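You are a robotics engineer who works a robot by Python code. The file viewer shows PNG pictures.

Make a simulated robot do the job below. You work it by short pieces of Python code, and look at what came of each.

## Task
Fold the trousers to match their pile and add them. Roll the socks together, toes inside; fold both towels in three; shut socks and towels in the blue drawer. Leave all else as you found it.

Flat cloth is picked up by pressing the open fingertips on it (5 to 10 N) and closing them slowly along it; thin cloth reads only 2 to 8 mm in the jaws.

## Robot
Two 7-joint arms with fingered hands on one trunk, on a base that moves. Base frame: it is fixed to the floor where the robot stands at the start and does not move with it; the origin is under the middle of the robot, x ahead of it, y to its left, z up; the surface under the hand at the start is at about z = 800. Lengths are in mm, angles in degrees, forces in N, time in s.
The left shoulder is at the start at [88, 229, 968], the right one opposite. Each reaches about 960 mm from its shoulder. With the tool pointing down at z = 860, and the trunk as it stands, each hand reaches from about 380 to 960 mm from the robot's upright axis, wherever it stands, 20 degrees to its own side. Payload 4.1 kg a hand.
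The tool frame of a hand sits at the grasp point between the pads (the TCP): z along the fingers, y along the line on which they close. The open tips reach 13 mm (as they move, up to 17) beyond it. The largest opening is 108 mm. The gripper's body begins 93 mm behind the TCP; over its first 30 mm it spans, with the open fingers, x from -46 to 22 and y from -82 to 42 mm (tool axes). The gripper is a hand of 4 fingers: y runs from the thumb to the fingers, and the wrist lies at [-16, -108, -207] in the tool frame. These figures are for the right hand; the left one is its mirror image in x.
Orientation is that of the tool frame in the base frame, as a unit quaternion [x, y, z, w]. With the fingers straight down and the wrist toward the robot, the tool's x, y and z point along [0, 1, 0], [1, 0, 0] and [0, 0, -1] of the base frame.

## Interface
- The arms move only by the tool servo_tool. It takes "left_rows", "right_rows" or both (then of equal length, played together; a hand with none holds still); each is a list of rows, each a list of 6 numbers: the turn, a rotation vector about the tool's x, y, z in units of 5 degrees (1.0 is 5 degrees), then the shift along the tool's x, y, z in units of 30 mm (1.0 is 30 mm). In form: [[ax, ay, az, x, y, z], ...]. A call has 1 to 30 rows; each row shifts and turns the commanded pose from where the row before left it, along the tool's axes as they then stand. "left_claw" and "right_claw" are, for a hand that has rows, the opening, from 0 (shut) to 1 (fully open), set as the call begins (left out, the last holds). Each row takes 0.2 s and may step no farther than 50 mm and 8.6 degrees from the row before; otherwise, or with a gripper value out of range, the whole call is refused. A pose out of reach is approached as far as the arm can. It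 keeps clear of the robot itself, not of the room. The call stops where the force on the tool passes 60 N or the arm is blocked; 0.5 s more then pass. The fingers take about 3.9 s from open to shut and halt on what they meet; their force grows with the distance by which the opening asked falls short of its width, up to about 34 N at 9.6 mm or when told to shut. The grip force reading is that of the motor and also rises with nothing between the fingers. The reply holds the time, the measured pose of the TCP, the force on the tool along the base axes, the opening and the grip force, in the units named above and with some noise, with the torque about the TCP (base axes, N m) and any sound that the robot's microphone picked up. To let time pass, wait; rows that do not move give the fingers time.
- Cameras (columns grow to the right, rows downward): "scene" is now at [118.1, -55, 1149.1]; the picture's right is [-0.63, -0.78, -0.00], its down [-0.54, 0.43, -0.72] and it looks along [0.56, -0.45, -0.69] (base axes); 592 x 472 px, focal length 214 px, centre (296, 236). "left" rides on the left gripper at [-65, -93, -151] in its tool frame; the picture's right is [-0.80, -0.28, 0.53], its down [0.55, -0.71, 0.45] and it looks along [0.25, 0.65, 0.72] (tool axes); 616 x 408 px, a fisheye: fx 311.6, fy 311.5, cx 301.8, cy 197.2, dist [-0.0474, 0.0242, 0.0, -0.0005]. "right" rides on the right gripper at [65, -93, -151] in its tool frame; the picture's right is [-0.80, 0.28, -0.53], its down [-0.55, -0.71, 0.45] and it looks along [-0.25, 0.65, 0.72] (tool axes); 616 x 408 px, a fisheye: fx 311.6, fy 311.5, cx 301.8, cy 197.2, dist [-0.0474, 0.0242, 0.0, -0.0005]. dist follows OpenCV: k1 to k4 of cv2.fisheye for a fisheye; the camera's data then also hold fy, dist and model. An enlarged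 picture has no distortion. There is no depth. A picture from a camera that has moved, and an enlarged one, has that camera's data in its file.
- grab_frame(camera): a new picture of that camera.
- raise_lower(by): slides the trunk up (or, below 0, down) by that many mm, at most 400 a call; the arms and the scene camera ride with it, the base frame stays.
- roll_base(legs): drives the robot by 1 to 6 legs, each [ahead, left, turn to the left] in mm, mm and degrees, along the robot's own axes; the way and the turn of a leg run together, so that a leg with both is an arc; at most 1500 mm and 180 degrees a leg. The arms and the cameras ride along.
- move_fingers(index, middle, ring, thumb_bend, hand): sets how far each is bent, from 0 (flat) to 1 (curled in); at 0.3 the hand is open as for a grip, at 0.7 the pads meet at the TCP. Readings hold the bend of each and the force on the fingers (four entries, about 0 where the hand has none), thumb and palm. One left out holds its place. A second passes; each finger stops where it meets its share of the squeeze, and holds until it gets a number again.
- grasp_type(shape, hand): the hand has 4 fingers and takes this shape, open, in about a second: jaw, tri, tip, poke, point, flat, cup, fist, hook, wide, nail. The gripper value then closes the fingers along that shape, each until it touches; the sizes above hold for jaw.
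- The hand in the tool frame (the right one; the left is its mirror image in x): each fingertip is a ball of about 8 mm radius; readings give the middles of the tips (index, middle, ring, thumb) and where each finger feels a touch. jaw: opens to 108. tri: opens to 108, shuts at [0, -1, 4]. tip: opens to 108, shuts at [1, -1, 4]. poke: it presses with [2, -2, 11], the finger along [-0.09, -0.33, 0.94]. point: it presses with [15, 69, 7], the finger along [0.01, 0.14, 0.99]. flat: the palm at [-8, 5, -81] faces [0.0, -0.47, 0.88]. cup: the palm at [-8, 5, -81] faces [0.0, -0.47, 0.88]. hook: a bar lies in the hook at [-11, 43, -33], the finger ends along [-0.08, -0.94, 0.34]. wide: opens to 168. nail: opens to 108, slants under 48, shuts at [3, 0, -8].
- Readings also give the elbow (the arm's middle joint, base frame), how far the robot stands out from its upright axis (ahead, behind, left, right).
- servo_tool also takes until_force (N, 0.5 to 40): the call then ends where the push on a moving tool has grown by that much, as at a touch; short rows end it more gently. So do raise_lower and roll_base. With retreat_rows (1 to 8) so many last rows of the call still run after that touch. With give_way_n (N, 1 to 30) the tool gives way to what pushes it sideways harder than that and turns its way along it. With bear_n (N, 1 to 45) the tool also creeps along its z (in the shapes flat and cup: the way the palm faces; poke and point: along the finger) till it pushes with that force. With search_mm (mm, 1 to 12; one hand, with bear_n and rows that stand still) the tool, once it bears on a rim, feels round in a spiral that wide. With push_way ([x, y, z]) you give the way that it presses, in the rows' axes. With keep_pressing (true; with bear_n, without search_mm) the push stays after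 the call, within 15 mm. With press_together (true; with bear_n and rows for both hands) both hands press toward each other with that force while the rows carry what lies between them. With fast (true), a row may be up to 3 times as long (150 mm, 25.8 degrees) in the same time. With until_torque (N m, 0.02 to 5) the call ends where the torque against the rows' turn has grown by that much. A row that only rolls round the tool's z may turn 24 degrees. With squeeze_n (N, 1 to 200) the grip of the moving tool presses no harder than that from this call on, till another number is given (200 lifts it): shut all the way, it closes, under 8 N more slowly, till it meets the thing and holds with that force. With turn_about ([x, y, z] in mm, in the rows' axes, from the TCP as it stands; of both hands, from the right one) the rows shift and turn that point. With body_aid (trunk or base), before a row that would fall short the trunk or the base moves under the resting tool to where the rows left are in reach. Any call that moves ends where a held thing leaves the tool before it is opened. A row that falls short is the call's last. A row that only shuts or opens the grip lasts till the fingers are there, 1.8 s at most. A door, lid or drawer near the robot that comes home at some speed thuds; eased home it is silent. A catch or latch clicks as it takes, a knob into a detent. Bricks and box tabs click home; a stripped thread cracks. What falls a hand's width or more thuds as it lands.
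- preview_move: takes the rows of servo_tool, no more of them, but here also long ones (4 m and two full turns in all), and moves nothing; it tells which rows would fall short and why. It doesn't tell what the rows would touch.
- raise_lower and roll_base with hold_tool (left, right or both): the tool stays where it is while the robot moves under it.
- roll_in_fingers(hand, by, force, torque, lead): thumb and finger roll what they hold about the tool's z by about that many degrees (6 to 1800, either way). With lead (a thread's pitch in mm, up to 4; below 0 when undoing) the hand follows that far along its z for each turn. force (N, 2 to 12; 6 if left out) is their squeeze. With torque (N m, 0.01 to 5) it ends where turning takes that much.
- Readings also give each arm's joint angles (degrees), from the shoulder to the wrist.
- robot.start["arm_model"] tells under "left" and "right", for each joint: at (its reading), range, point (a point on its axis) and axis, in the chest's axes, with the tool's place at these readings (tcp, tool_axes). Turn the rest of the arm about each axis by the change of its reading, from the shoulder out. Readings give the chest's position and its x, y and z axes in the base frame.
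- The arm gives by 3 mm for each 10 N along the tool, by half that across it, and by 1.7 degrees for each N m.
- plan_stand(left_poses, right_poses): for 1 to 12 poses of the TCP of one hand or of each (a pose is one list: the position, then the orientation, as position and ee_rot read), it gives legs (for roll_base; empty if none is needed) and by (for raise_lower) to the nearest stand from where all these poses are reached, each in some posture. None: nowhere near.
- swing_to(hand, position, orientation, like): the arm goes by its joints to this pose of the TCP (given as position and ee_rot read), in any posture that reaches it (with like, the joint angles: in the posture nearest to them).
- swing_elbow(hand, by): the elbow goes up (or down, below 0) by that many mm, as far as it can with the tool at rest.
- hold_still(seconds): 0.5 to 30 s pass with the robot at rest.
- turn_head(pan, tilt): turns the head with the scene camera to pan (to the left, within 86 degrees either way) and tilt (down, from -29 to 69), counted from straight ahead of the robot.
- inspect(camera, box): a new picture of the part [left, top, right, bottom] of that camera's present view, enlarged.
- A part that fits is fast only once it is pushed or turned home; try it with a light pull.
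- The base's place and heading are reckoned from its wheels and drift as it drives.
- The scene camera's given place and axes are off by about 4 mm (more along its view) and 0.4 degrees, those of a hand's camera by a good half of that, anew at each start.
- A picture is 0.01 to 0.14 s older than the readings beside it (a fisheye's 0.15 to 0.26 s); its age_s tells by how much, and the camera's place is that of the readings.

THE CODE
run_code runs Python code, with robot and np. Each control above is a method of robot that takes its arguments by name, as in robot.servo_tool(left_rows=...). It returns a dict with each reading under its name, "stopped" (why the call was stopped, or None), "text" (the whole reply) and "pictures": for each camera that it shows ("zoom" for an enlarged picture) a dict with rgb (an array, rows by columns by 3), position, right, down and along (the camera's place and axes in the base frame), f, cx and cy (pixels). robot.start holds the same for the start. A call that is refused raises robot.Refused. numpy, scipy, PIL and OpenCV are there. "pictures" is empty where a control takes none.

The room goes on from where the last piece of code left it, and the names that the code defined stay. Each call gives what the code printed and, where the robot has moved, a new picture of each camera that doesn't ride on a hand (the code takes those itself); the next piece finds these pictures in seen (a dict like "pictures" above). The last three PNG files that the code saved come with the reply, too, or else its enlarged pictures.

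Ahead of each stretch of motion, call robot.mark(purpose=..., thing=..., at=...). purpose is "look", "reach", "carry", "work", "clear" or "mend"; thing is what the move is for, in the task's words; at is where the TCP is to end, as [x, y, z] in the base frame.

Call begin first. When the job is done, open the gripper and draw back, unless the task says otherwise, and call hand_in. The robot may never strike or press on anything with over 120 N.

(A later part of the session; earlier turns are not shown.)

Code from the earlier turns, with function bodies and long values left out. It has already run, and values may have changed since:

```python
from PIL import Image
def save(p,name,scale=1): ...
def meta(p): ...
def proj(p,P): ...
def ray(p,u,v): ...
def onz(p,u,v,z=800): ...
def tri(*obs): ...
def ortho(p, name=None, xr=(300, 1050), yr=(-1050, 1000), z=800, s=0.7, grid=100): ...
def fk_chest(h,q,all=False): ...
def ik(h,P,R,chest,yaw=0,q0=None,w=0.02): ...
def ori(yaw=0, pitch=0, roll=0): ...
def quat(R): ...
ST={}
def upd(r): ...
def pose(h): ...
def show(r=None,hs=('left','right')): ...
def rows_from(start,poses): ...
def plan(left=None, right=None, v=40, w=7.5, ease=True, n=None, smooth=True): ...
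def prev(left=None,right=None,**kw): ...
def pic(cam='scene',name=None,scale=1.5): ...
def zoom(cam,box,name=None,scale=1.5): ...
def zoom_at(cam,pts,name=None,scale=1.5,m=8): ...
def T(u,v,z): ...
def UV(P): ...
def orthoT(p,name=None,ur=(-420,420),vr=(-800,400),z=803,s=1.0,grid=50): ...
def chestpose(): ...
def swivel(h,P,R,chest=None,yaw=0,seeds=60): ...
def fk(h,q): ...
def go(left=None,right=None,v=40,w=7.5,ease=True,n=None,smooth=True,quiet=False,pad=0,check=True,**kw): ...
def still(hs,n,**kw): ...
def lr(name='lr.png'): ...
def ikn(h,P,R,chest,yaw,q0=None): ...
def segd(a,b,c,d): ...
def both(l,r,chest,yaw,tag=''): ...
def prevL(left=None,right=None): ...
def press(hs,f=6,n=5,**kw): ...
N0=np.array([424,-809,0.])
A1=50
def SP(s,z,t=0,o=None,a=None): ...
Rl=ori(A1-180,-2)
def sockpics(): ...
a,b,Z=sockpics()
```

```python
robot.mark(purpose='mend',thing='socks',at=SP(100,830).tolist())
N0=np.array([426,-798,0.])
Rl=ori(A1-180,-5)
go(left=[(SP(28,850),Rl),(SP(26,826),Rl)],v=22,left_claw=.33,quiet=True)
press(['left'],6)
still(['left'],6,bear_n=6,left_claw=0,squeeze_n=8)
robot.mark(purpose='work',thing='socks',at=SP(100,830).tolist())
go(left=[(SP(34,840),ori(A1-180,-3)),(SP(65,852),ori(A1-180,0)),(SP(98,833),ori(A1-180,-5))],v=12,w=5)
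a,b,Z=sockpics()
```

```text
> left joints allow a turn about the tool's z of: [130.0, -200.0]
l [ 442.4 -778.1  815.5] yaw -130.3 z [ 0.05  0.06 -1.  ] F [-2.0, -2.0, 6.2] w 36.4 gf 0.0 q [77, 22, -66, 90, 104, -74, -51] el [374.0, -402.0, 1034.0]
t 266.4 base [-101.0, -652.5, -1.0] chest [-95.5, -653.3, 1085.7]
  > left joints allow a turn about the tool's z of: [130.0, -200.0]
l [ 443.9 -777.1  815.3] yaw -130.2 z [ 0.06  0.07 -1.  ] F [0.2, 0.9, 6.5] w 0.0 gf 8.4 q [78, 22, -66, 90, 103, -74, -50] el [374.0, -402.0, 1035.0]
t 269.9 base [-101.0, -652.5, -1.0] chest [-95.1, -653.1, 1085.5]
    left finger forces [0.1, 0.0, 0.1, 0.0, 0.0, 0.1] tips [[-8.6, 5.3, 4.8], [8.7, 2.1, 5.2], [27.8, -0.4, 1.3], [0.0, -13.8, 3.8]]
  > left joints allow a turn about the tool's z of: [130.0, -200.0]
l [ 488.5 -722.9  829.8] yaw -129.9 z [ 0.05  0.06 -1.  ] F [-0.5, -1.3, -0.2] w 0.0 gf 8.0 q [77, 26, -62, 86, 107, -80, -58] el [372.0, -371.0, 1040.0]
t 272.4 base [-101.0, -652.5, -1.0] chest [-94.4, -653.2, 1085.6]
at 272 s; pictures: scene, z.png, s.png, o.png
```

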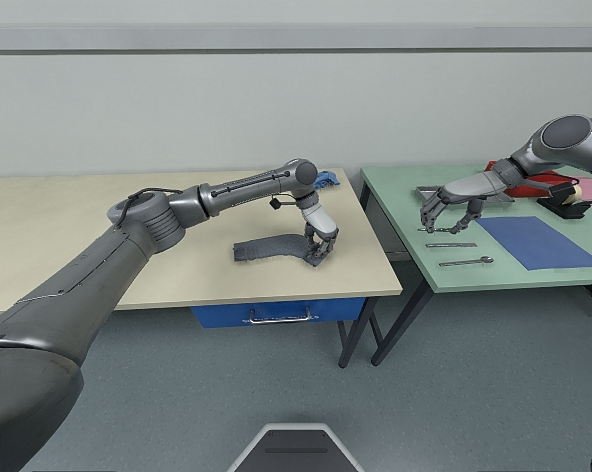

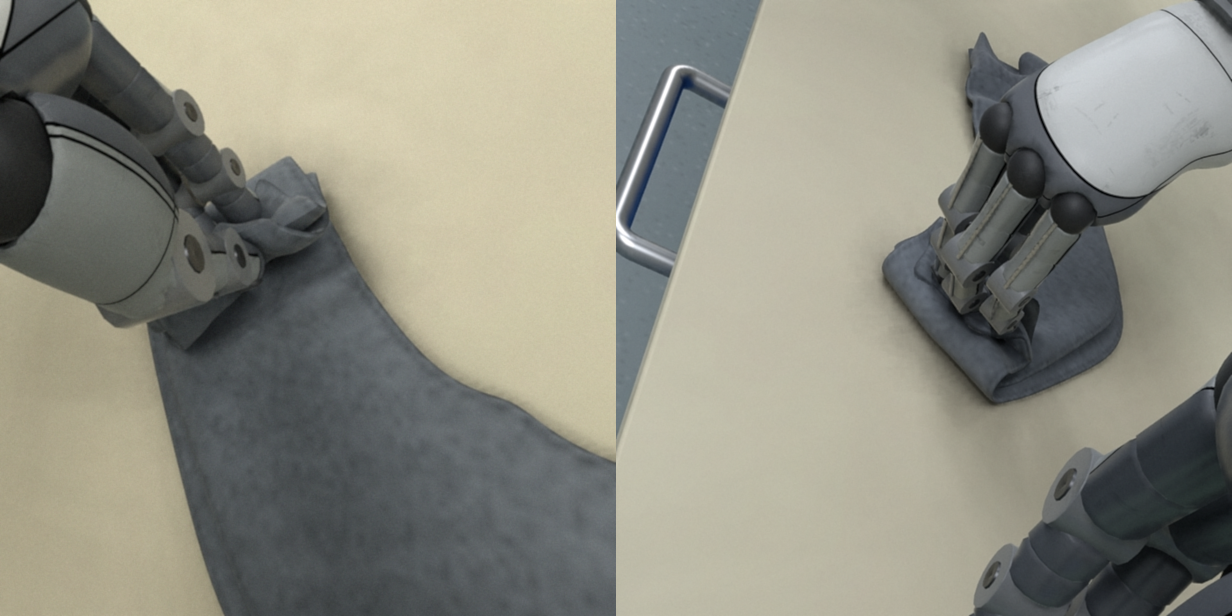

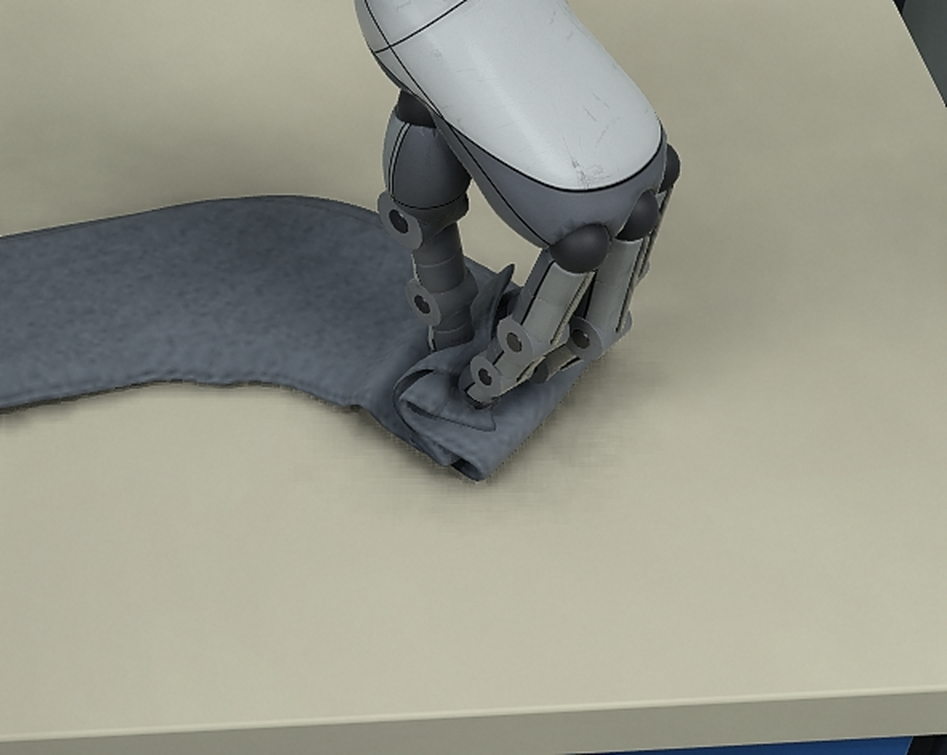

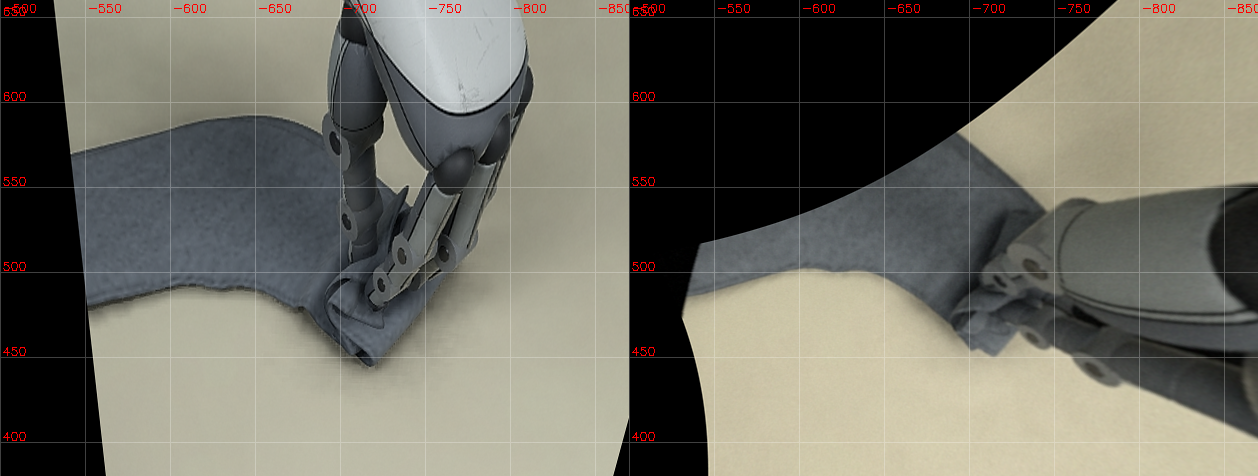

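```python
go(left=[(SP(125,831),ori(A1-180,-12)),(SP(172,832),ori(A1-180,-16))],n=12,ease=False,left_claw=.28,quiet=True)
go(left=[(SP(176,855),ori(A1-180,-18)),(SP(130,885),ori(A1-180,-30))],v=18,left_claw=.5)
a,b,Z=sockpics()
```

```text
> left joints allow a turn about the tool's z of: [130.0, -190.0]
l [ 509.6 -698.8  884.5] yaw -130.1 z [ 0.32  0.39 -0.87] F [1.2, -1.2, -2.9] w 51.6 gf 0.0 q [89, 26, -71, 92, 96, -87, -46] el [380.0, -398.0, 1116.0]
t 276.9 base [-101.0, -652.5, -1.0] chest [-94.4, -653.5, 1085.4]
at 277 s; pictures: scene, z.png, s.png, o.png
```

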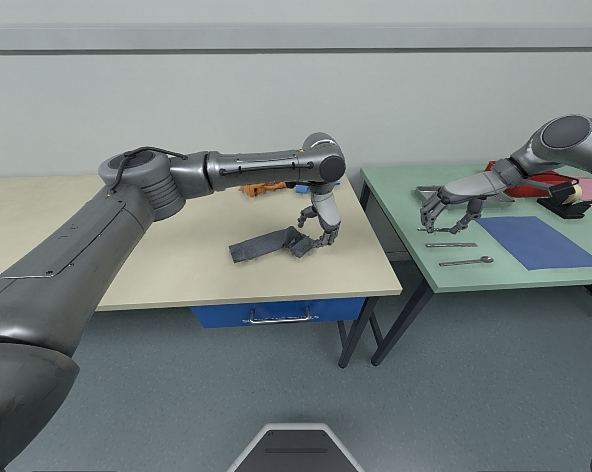

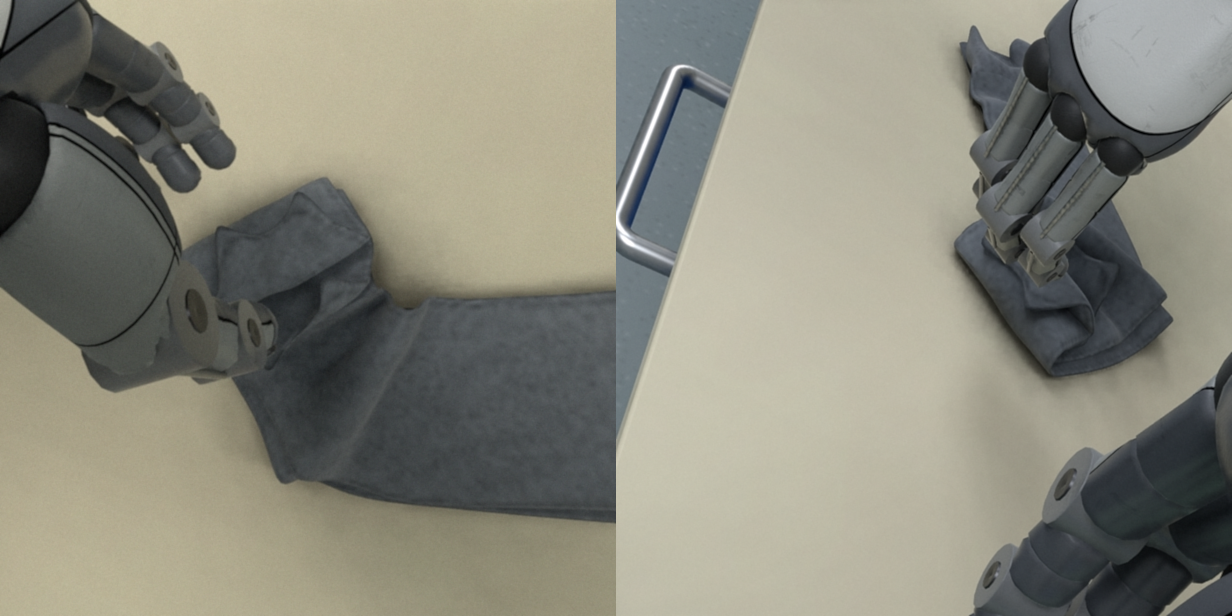

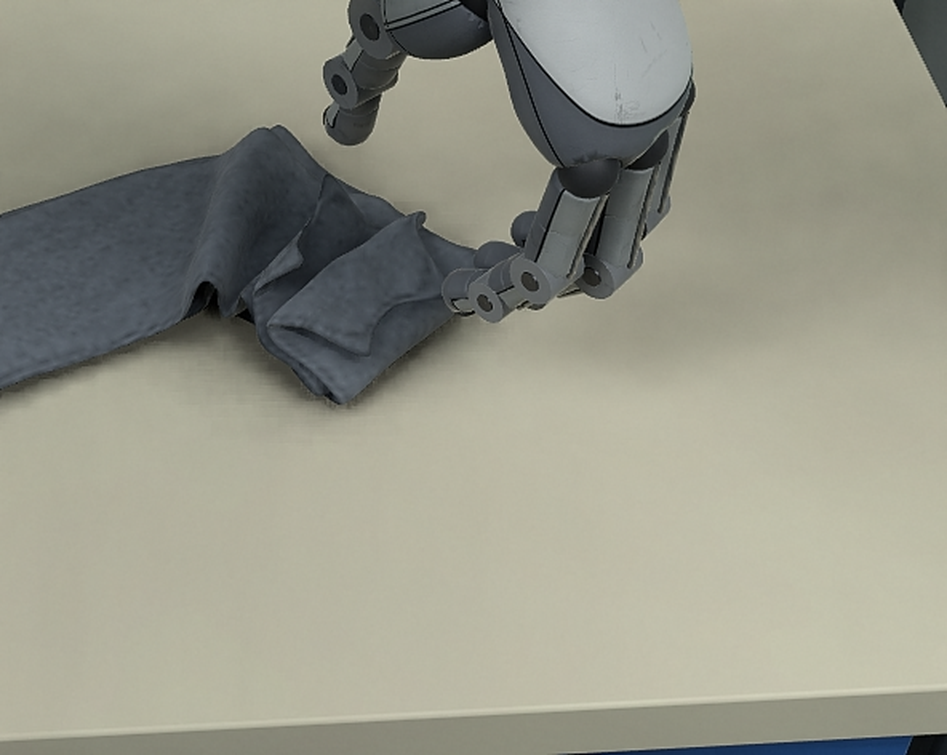

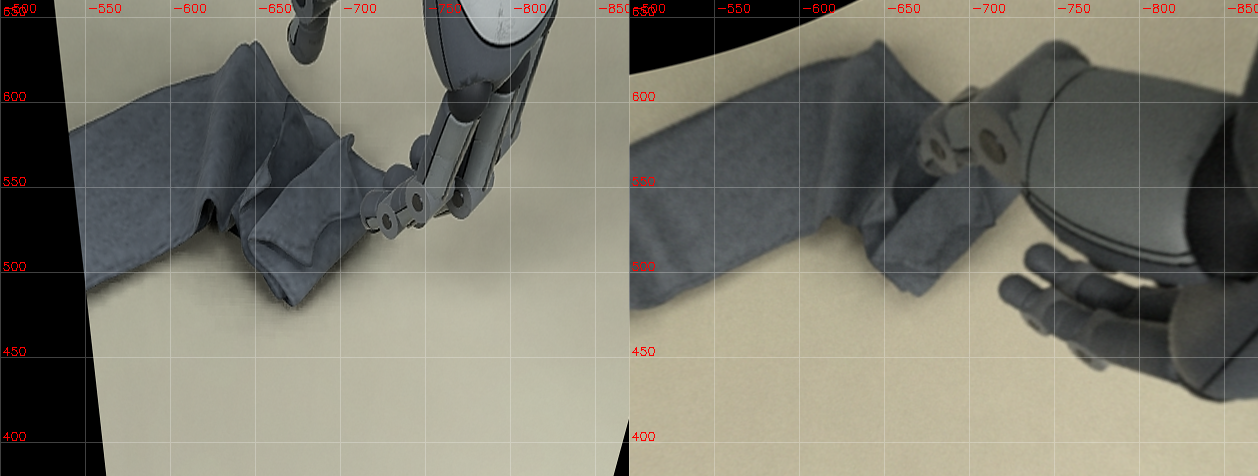

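```python
a,b,Z=sockpics()
print(pose('left'),pose('right'))
```

```text
(array([ 509.6, -698.8,  884.5]), array([[ 0.76471412, -0.56038928,  0.31808203],
       [-0.64434165, -0.66041378,  0.38558719],
       [-0.00601317, -0.49981746, -0.86610989]])) (array([  450.2, -1031.8,   949.6]), array([[-9.65649997e-01,  2.59838698e-01, -1.98350151e-03],
       [ 2.59838698e-01,  9.65651999e-01,  2.62198484e-04],
       [ 1.98350151e-03, -2.62198484e-04, -9.99997998e-01]]))
at 277 s; pictures: z.png, s.png, o.png
```

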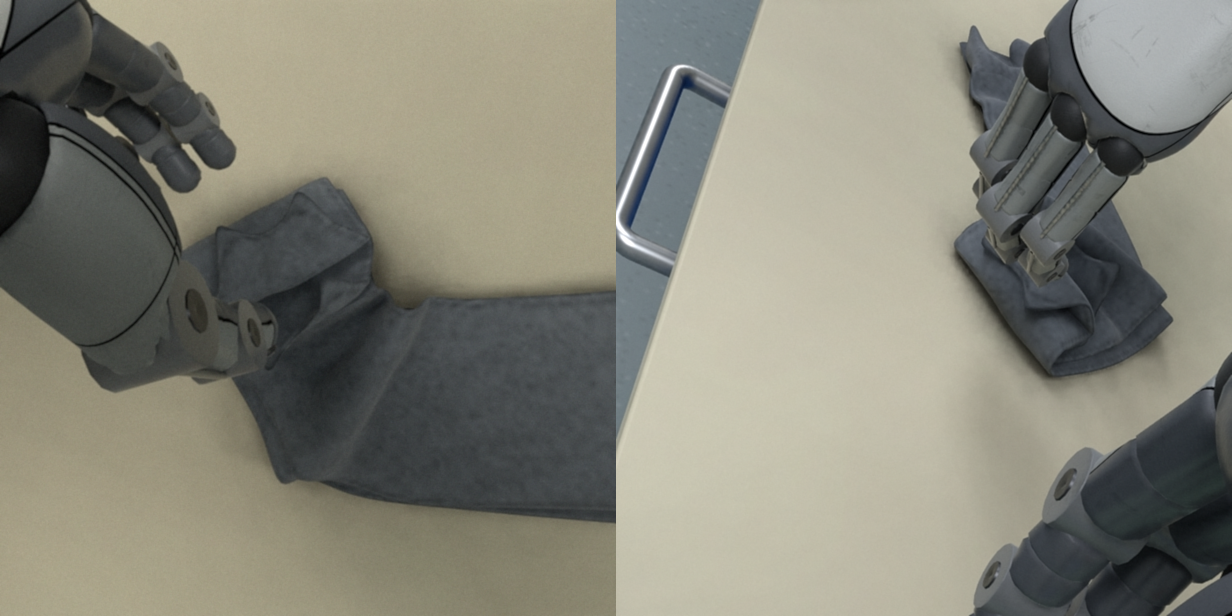

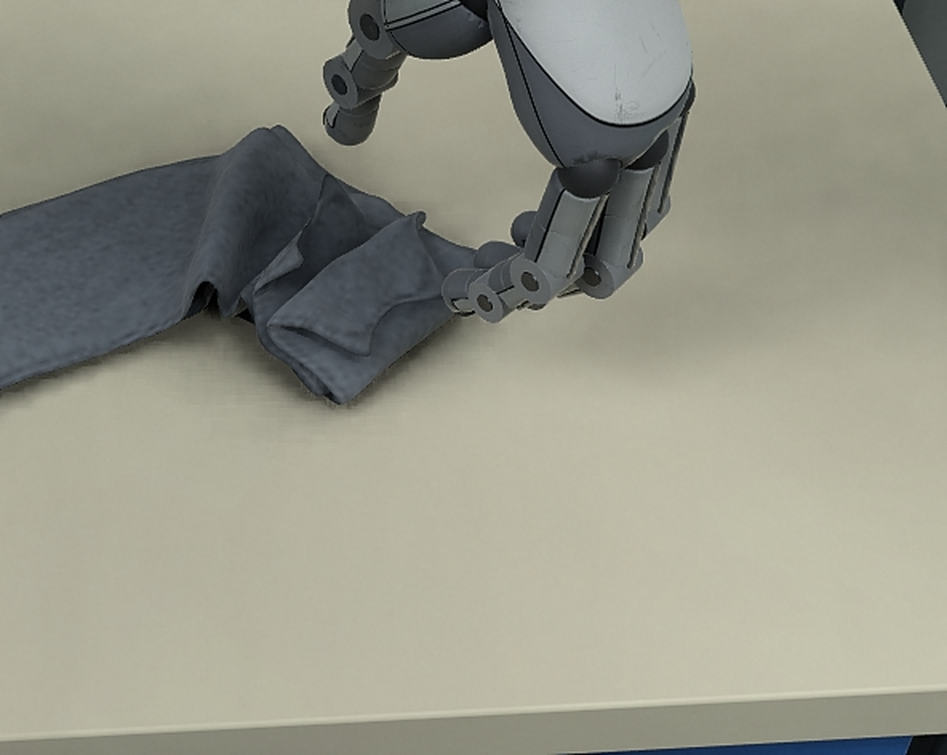

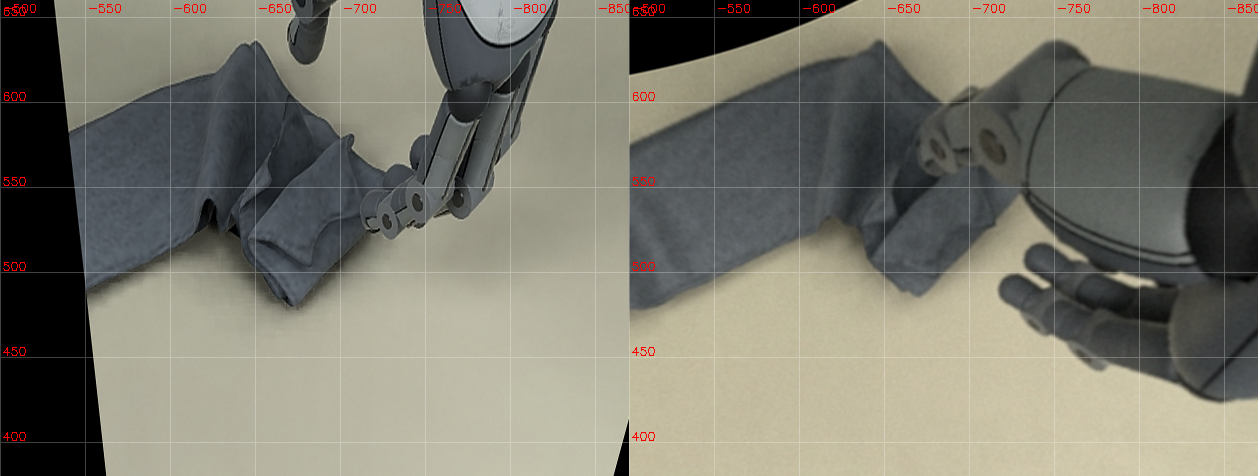

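```python
p=pic('scene','sc.png',2)
Z=zoom('scene',[170,190,380,320],'s.png',1.8)
ortho(Z,'o.png',xr=(380,720),yr=(-820,-380),z=808,s=2.4,grid=50);
print(ST['left_fingertips'])
```

```text
[[-8.8, 34.4, 4.0], [9.9, 35.2, 3.9], [28.5, 34.5, -0.2], [3.1, -35.5, 3.5]]
at 277 s; pictures: sc.png, s.png, o.png
```

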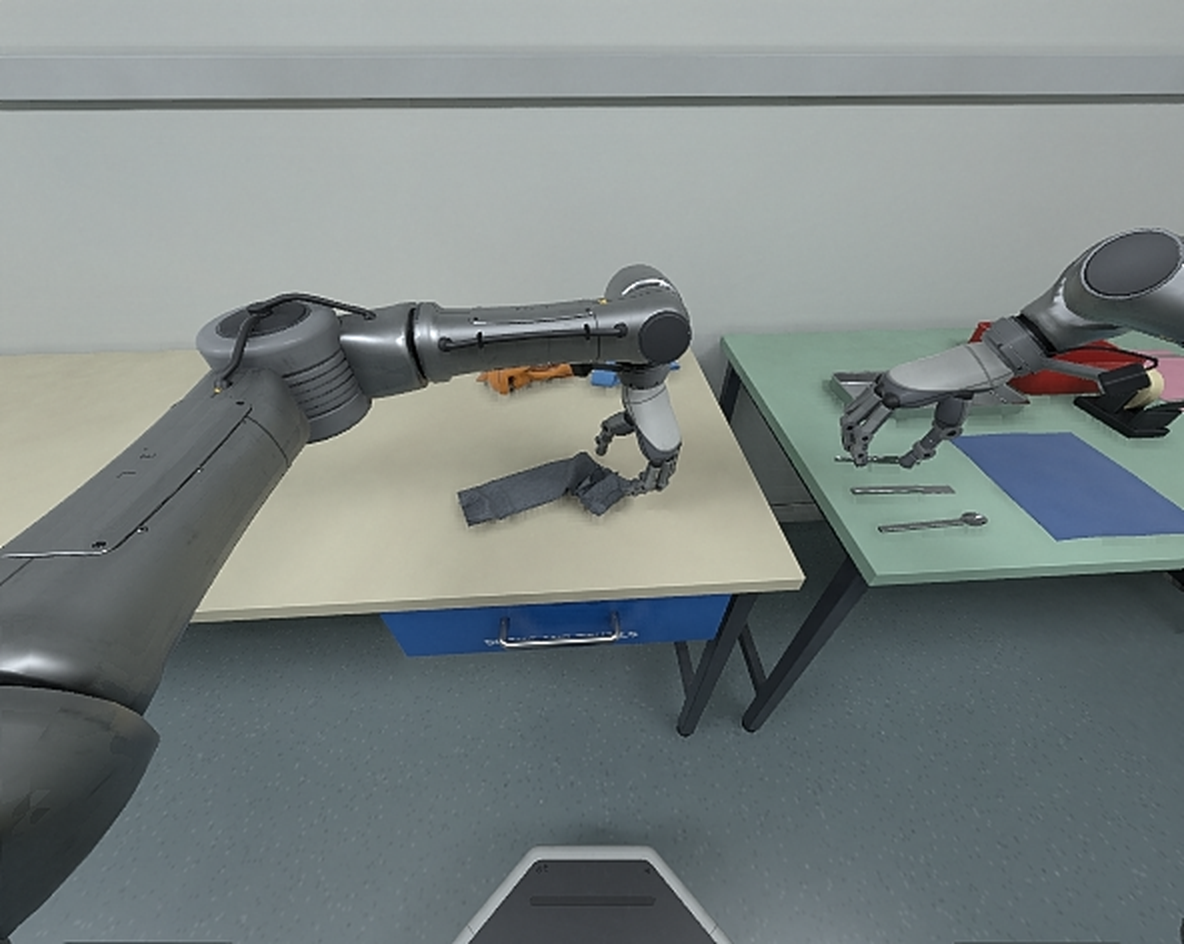

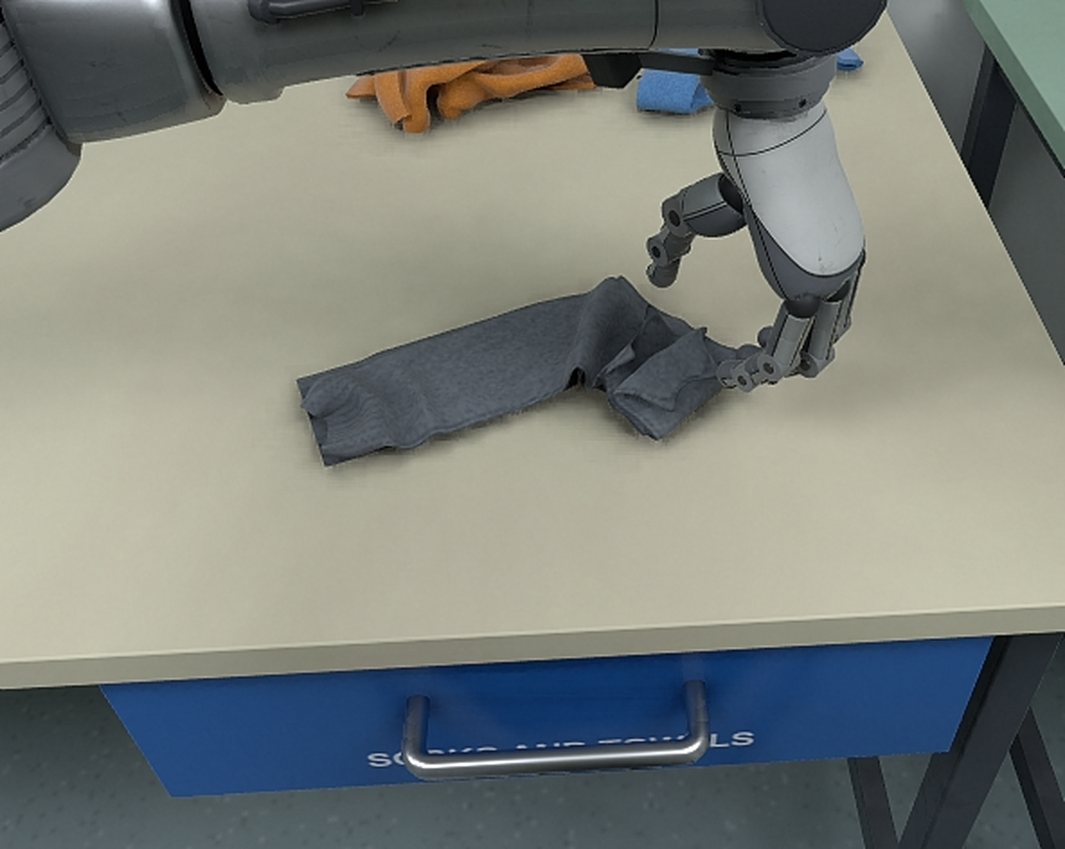

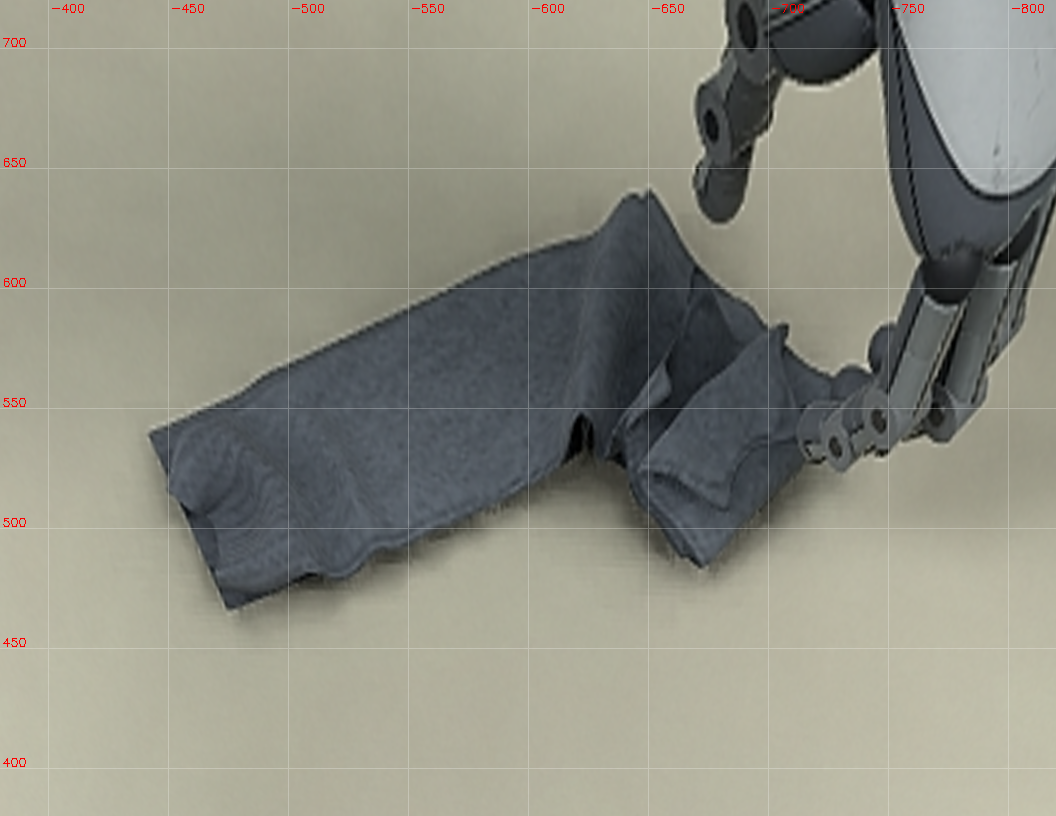

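```python
print(tri((a,327,178),(b,339,243),(Z if False else a,327,178)))
for uv in [(339,243),(380,300),(439,375),(555,320),(550,298),(478,340)]: print(uv,onz(b,*uv,808).round(0))
```

```text
(array([ 487.30952261, -670.37763587,  798.13548502]), [0.9126023652201958, 1.8252047304405414, 0.9126023652201958])
(339, 243) [ 485. -685.  808.]
(380, 300) [ 513. -711.  808.]
(439, 375) [ 551. -742.  808.]
(555, 320) [ 634. -644.  808.]
(550, 298) [ 630. -626.  808.]
(478, 340) [ 576. -700.  808.]
at 277 s; pictures: none, as the robot has not moved
```

```python
def by_finger(Fp,R,w,h='left'):
    sx=1 if h=='left' else -1
    return np.array(Fp,float)-R@np.array([sx*7,w/2+8.5,4])
def by_thumb(Tp,R,w,h='left'):
    sx=1 if h=='left' else -1
    return np.array(Tp,float)-R@np.array([sx*3,-(w/2+9.5),3.5])
def tips(h):
    P,R=pose(h); return (np.array(ST[h+'_fingertips'])@R.T+P).round(1)
Nn=np.array([517,-708.]); an=48
R=ori(an-180,-28)
P1=by_finger(SP(-16,822,0,Nn,an),R,40); P2=by_finger(SP(-12,808.5,0,Nn,an),R,40)
print(P1,P2)
fl=[(P2+[0,0,-7],R),(SP(10,855,0,Nn,an),ori(-120,-10)),([532,-660,868],ori(-100,15)),([545,-620,850],ori(-85,35)),([550,-598,832],ori(-78,42))]
print(prevL(left=[(P1,R),(P2,R)]+fl))
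robot.mark(purpose='reach',thing='socks',at=P2.tolist())
go(left=[(P1,R),(P2,R)],v=15,left_claw=.37)
print(tips('left'))
a,b,Z=sockpics()
```

```text
[ 516.67335221 -697.90144327  838.91172991] [ 519.34987464 -694.92886397  825.41172991]
every row is in reach
  > left joints allow a turn about the tool's z of: [130.0, -140.0]
l [ 519.7 -695.5  825.4] yaw -132.1 z [ 0.32  0.35 -0.88] F [0.5, -1.0, -1.4] w 39.8 gf 0.1 q [83, 25, -73, 89, 93, -83, -52] el [379.0, -393.9, 1077.0]
t 278.5 base [-101.0, -652.5, -1.0] chest [-94.4, -653.3, 1085.4]
[[ 497.5 -706.5  809.1]
 [ 512.9 -718.3  809. ]
 [ 524.2 -732.2  811.2]
 [ 538.8 -677.8  835.9]]
at 279 s; pictures: scene, z.png, s.png, o.png
```

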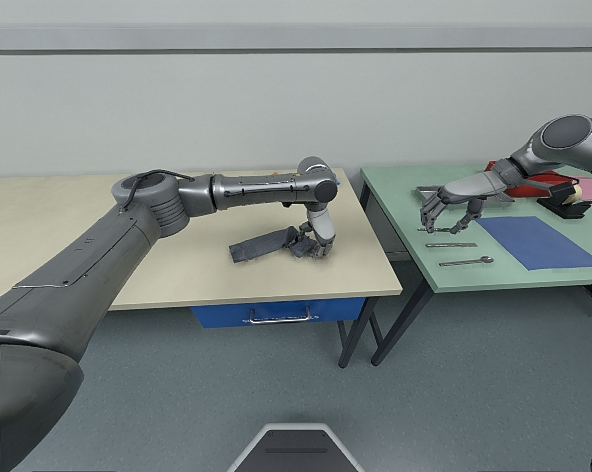

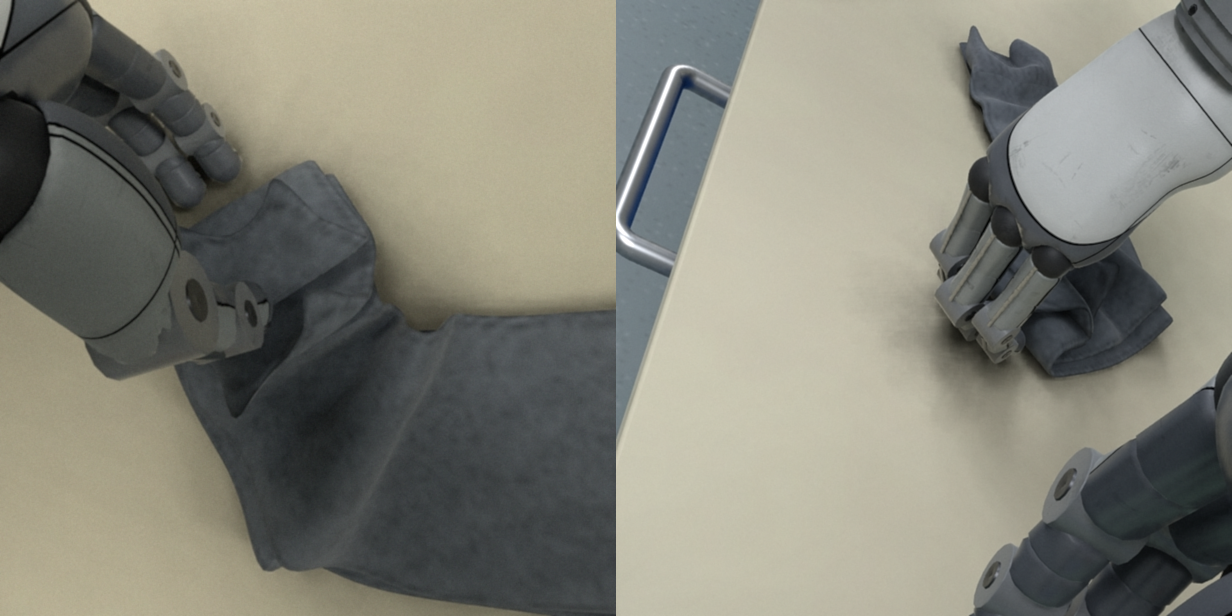

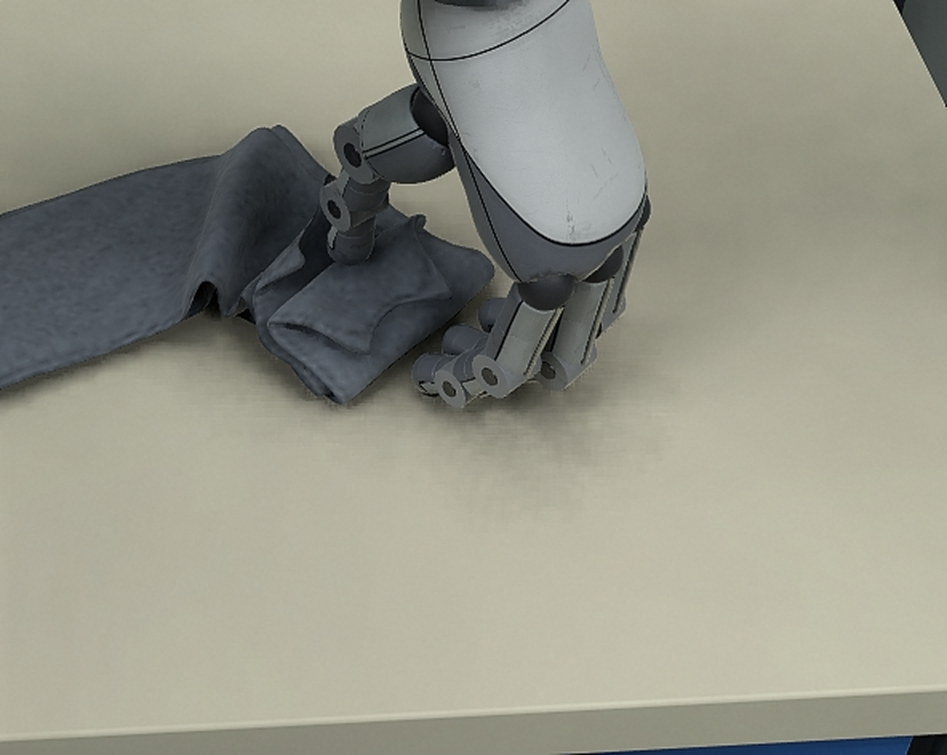

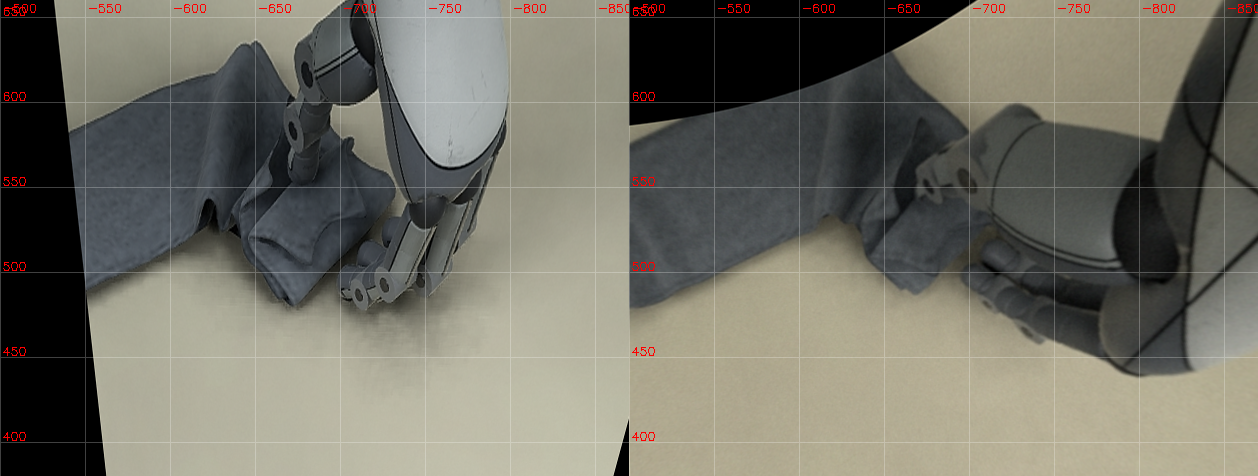

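```python
P,R=pose('left')
d=np.r_[np.cos(np.radians(48)),np.sin(np.radians(48)),0]
robot.mark(purpose='reach',thing='socks',at=(P+9*d+[0,0,-8]).tolist())
go(left=[(P+9*d+[0,0,-8.5],R)],n=5,ease=False,pad=4,left_claw=0,squeeze_n=12)
print(tips('left'),ST['left_finger forces'])
a,b,Z=sockpics()
```

```text
> left joints allow a turn about the tool's z of: [130.0, -140.0]
l [ 525.  -688.2  817.8] yaw -132.1 z [ 0.32  0.35 -0.88] F [1.0, -0.6, -1.8] w 0.0 gf 12.1 q [83, 25, -73, 89, 92, -83, -53] el [378.0, -390.0, 1073.0]
t 280.9 base [-101.0, -652.5, -1.0] chest [-94.4, -653.3, 1085.4]
[[ 519.8 -681.9  813.4]
 [ 532.7 -695.2  810.9]
 [ 545.5 -707.4  816.9]
 [ 535.5 -675.6  821.9]] [0.0, 0.1, 0.1, 0.0, 0.0, 0.0]
at 282 s; pictures: scene, z.png, s.png, o.png
```

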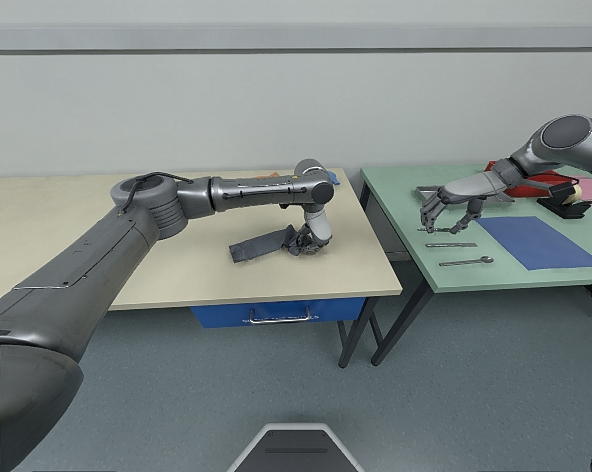

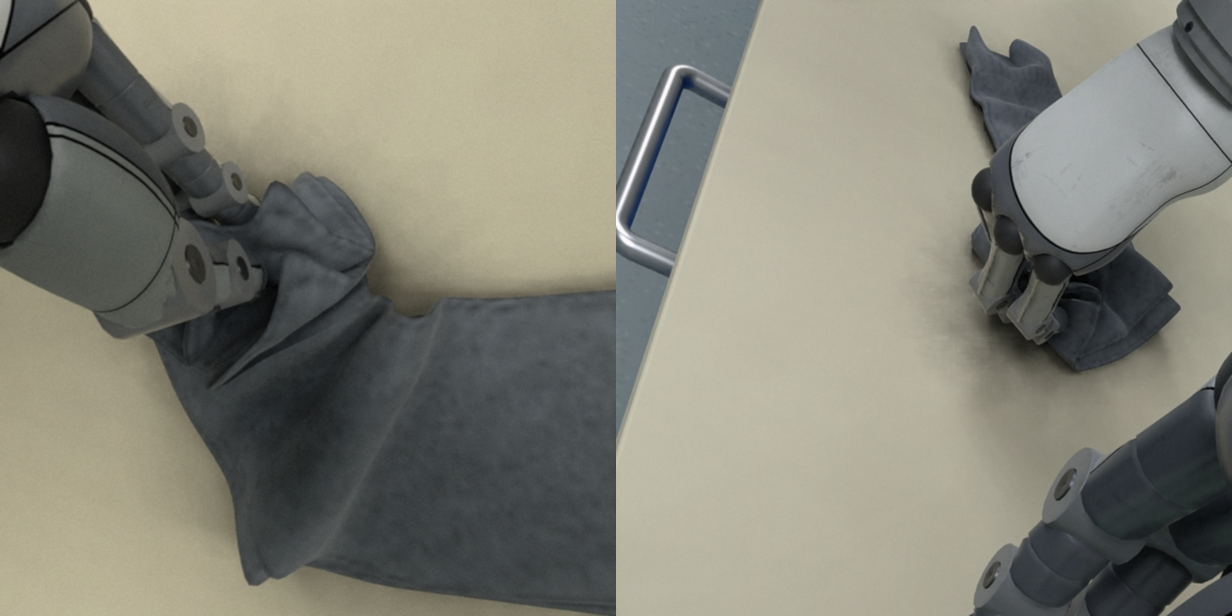

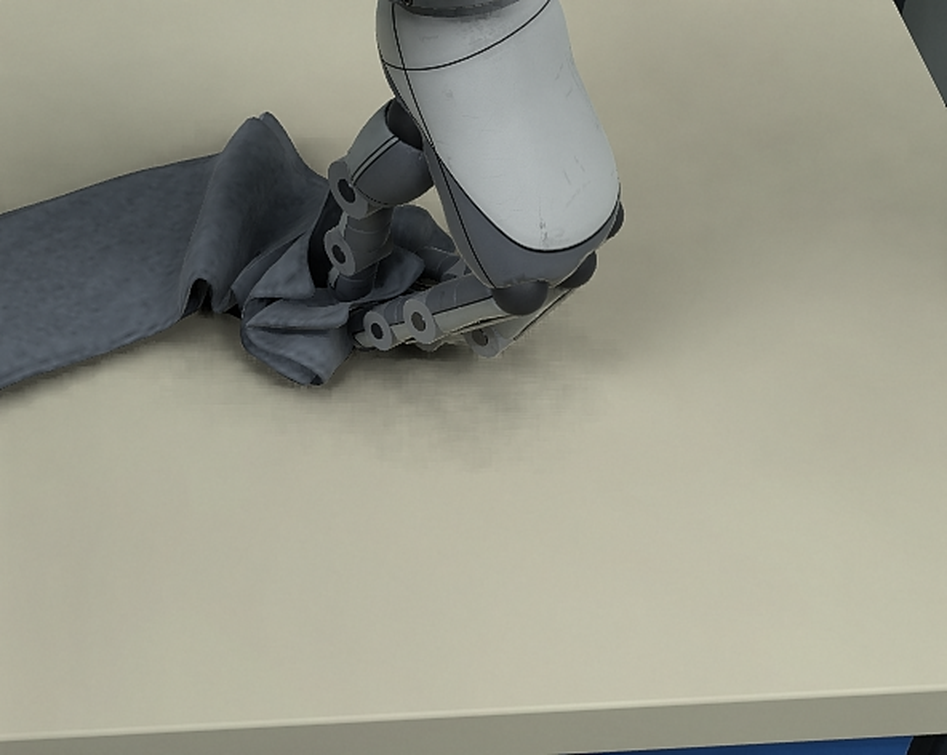

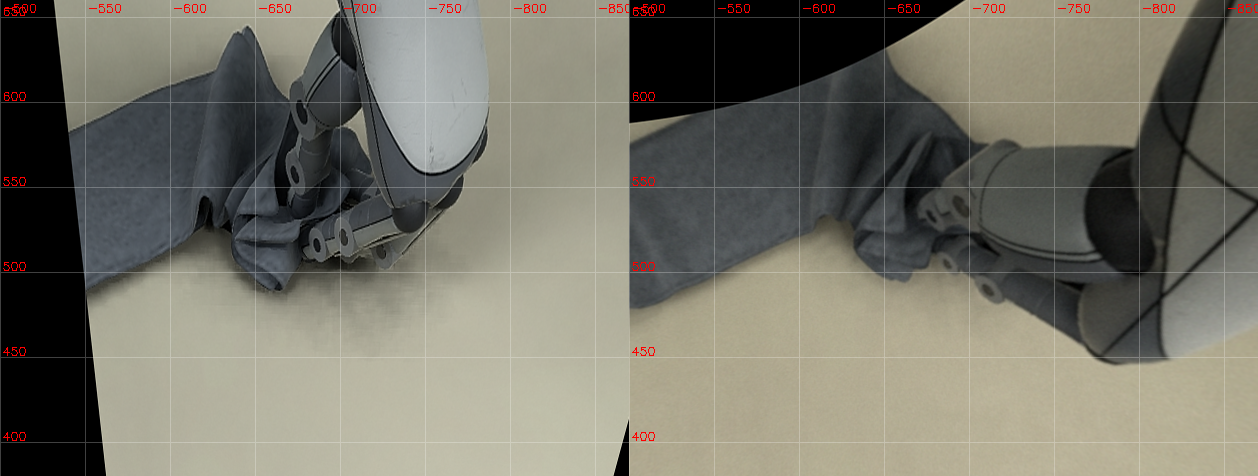

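```python
P,R=pose('left')
robot.mark(purpose='work',thing='socks',at=[528,-680,858])
go(left=[(P+[-2,-2,18],ori(-128,-20)),([528,-680,858],ori(-112,2))],v=12,w=6)
print(tips('left'),ST['left_finger forces'])
a,b,Z=sockpics()
```

```text
> left joints allow a turn about the tool's z of: [130.0, -200.0]
l [ 528.4 -679.9  857.5] yaw -112.0 z [-0.01 -0.03 -1.  ] F [-0.8, -2.1, -1.7] w 0.0 gf 12.2 q [74, 34, -58, 87, 108, -73, -49] el [361.0, -315.0, 1044.0]
t 284.0 base [-101.0, -652.6, -1.0] chest [-94.3, -652.9, 1085.7]
[[ 518.5 -680.5  852.8]
 [ 535.6 -687.4  851.9]
 [ 554.1 -691.3  856.9]
 [ 531.2 -668.7  853.8]] [0.0, 0.1, 0.1, 0.0, 0.0, 0.1]
at 284 s; pictures: scene, z.png, s.png, o.png
```

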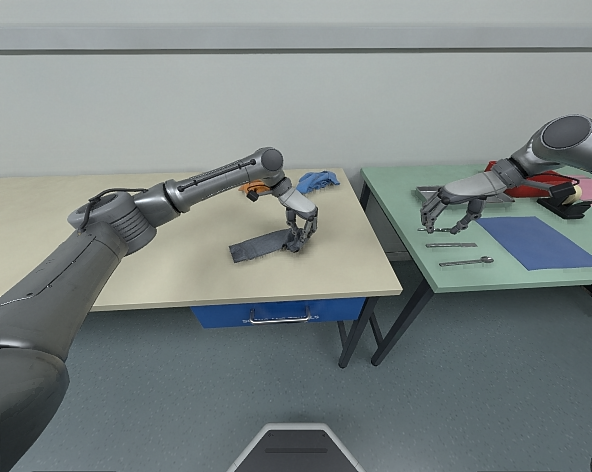

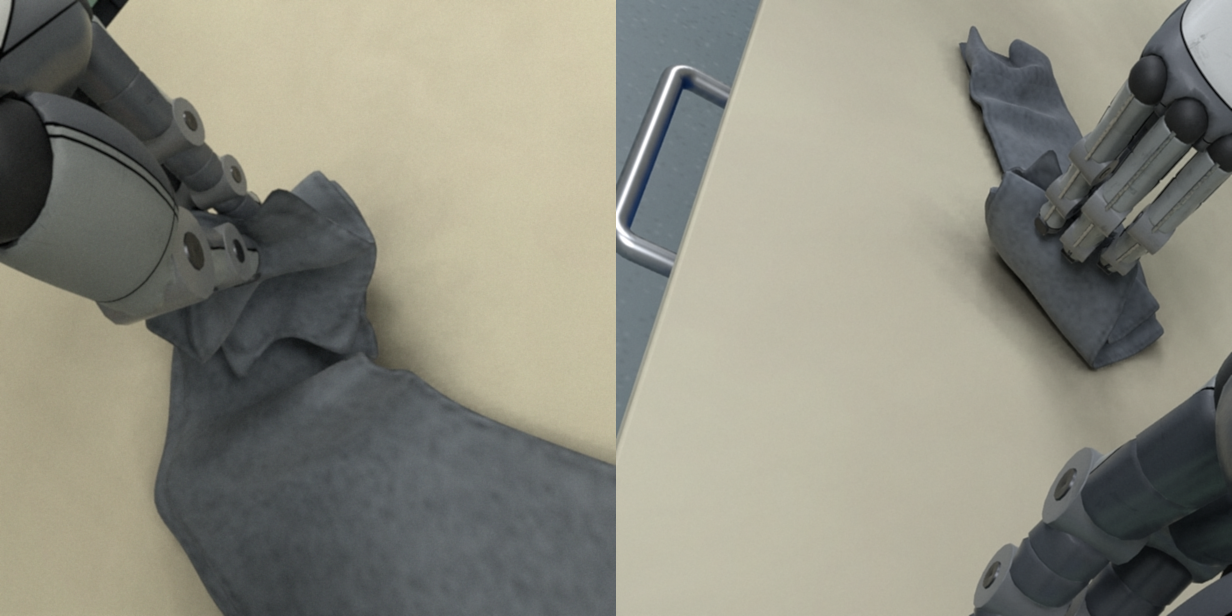

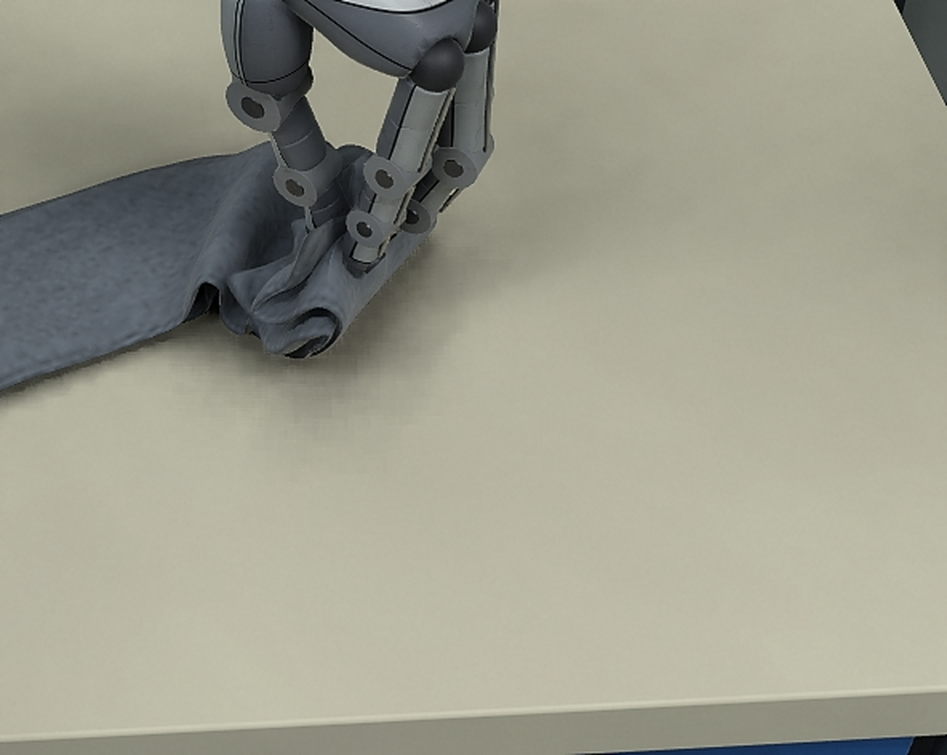

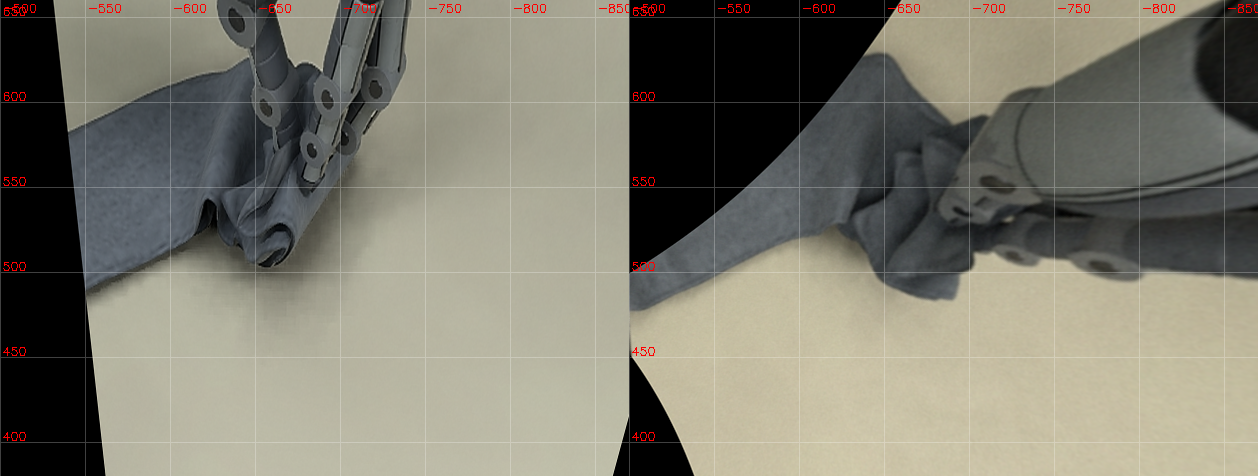

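```python
robot.mark(purpose='work',thing='socks',at=[545,-625,850])
go(left=[([526,-690,880],ori(-100,12)),([535,-660,872],ori(-90,26)),([545,-628,852],ori(-80,38))],v=12,w=5)
print(tips('left'),ST['left_finger forces'])
a,b,Z=sockpics()
```

```text
> left joints allow a turn about the tool's z of: [160.0, -10.0]
l [ 545.  -628.2  852.1] yaw -79.9 z [ 0.1  -0.61 -0.79] F [-0.5, -1.0, -0.6] w 0.0 gf 11.6 q [46, 47, -42, 103, 111, -38, -45] el [259.0, -192.0, 933.0]
t 287.1 base [-101.0, -652.5, -1.0] chest [-94.7, -652.2, 1085.6]
[[ 537.2 -635.9  850.9]
 [ 555.5 -633.2  850.1]
 [ 572.9 -624.4  851.9]
 [ 542.5 -623.3  843.1]] [0.0, 0.1, 0.1, 0.0, 0.1, 0.0]
at 287 s; pictures: scene, z.png, s.png, o.png
```

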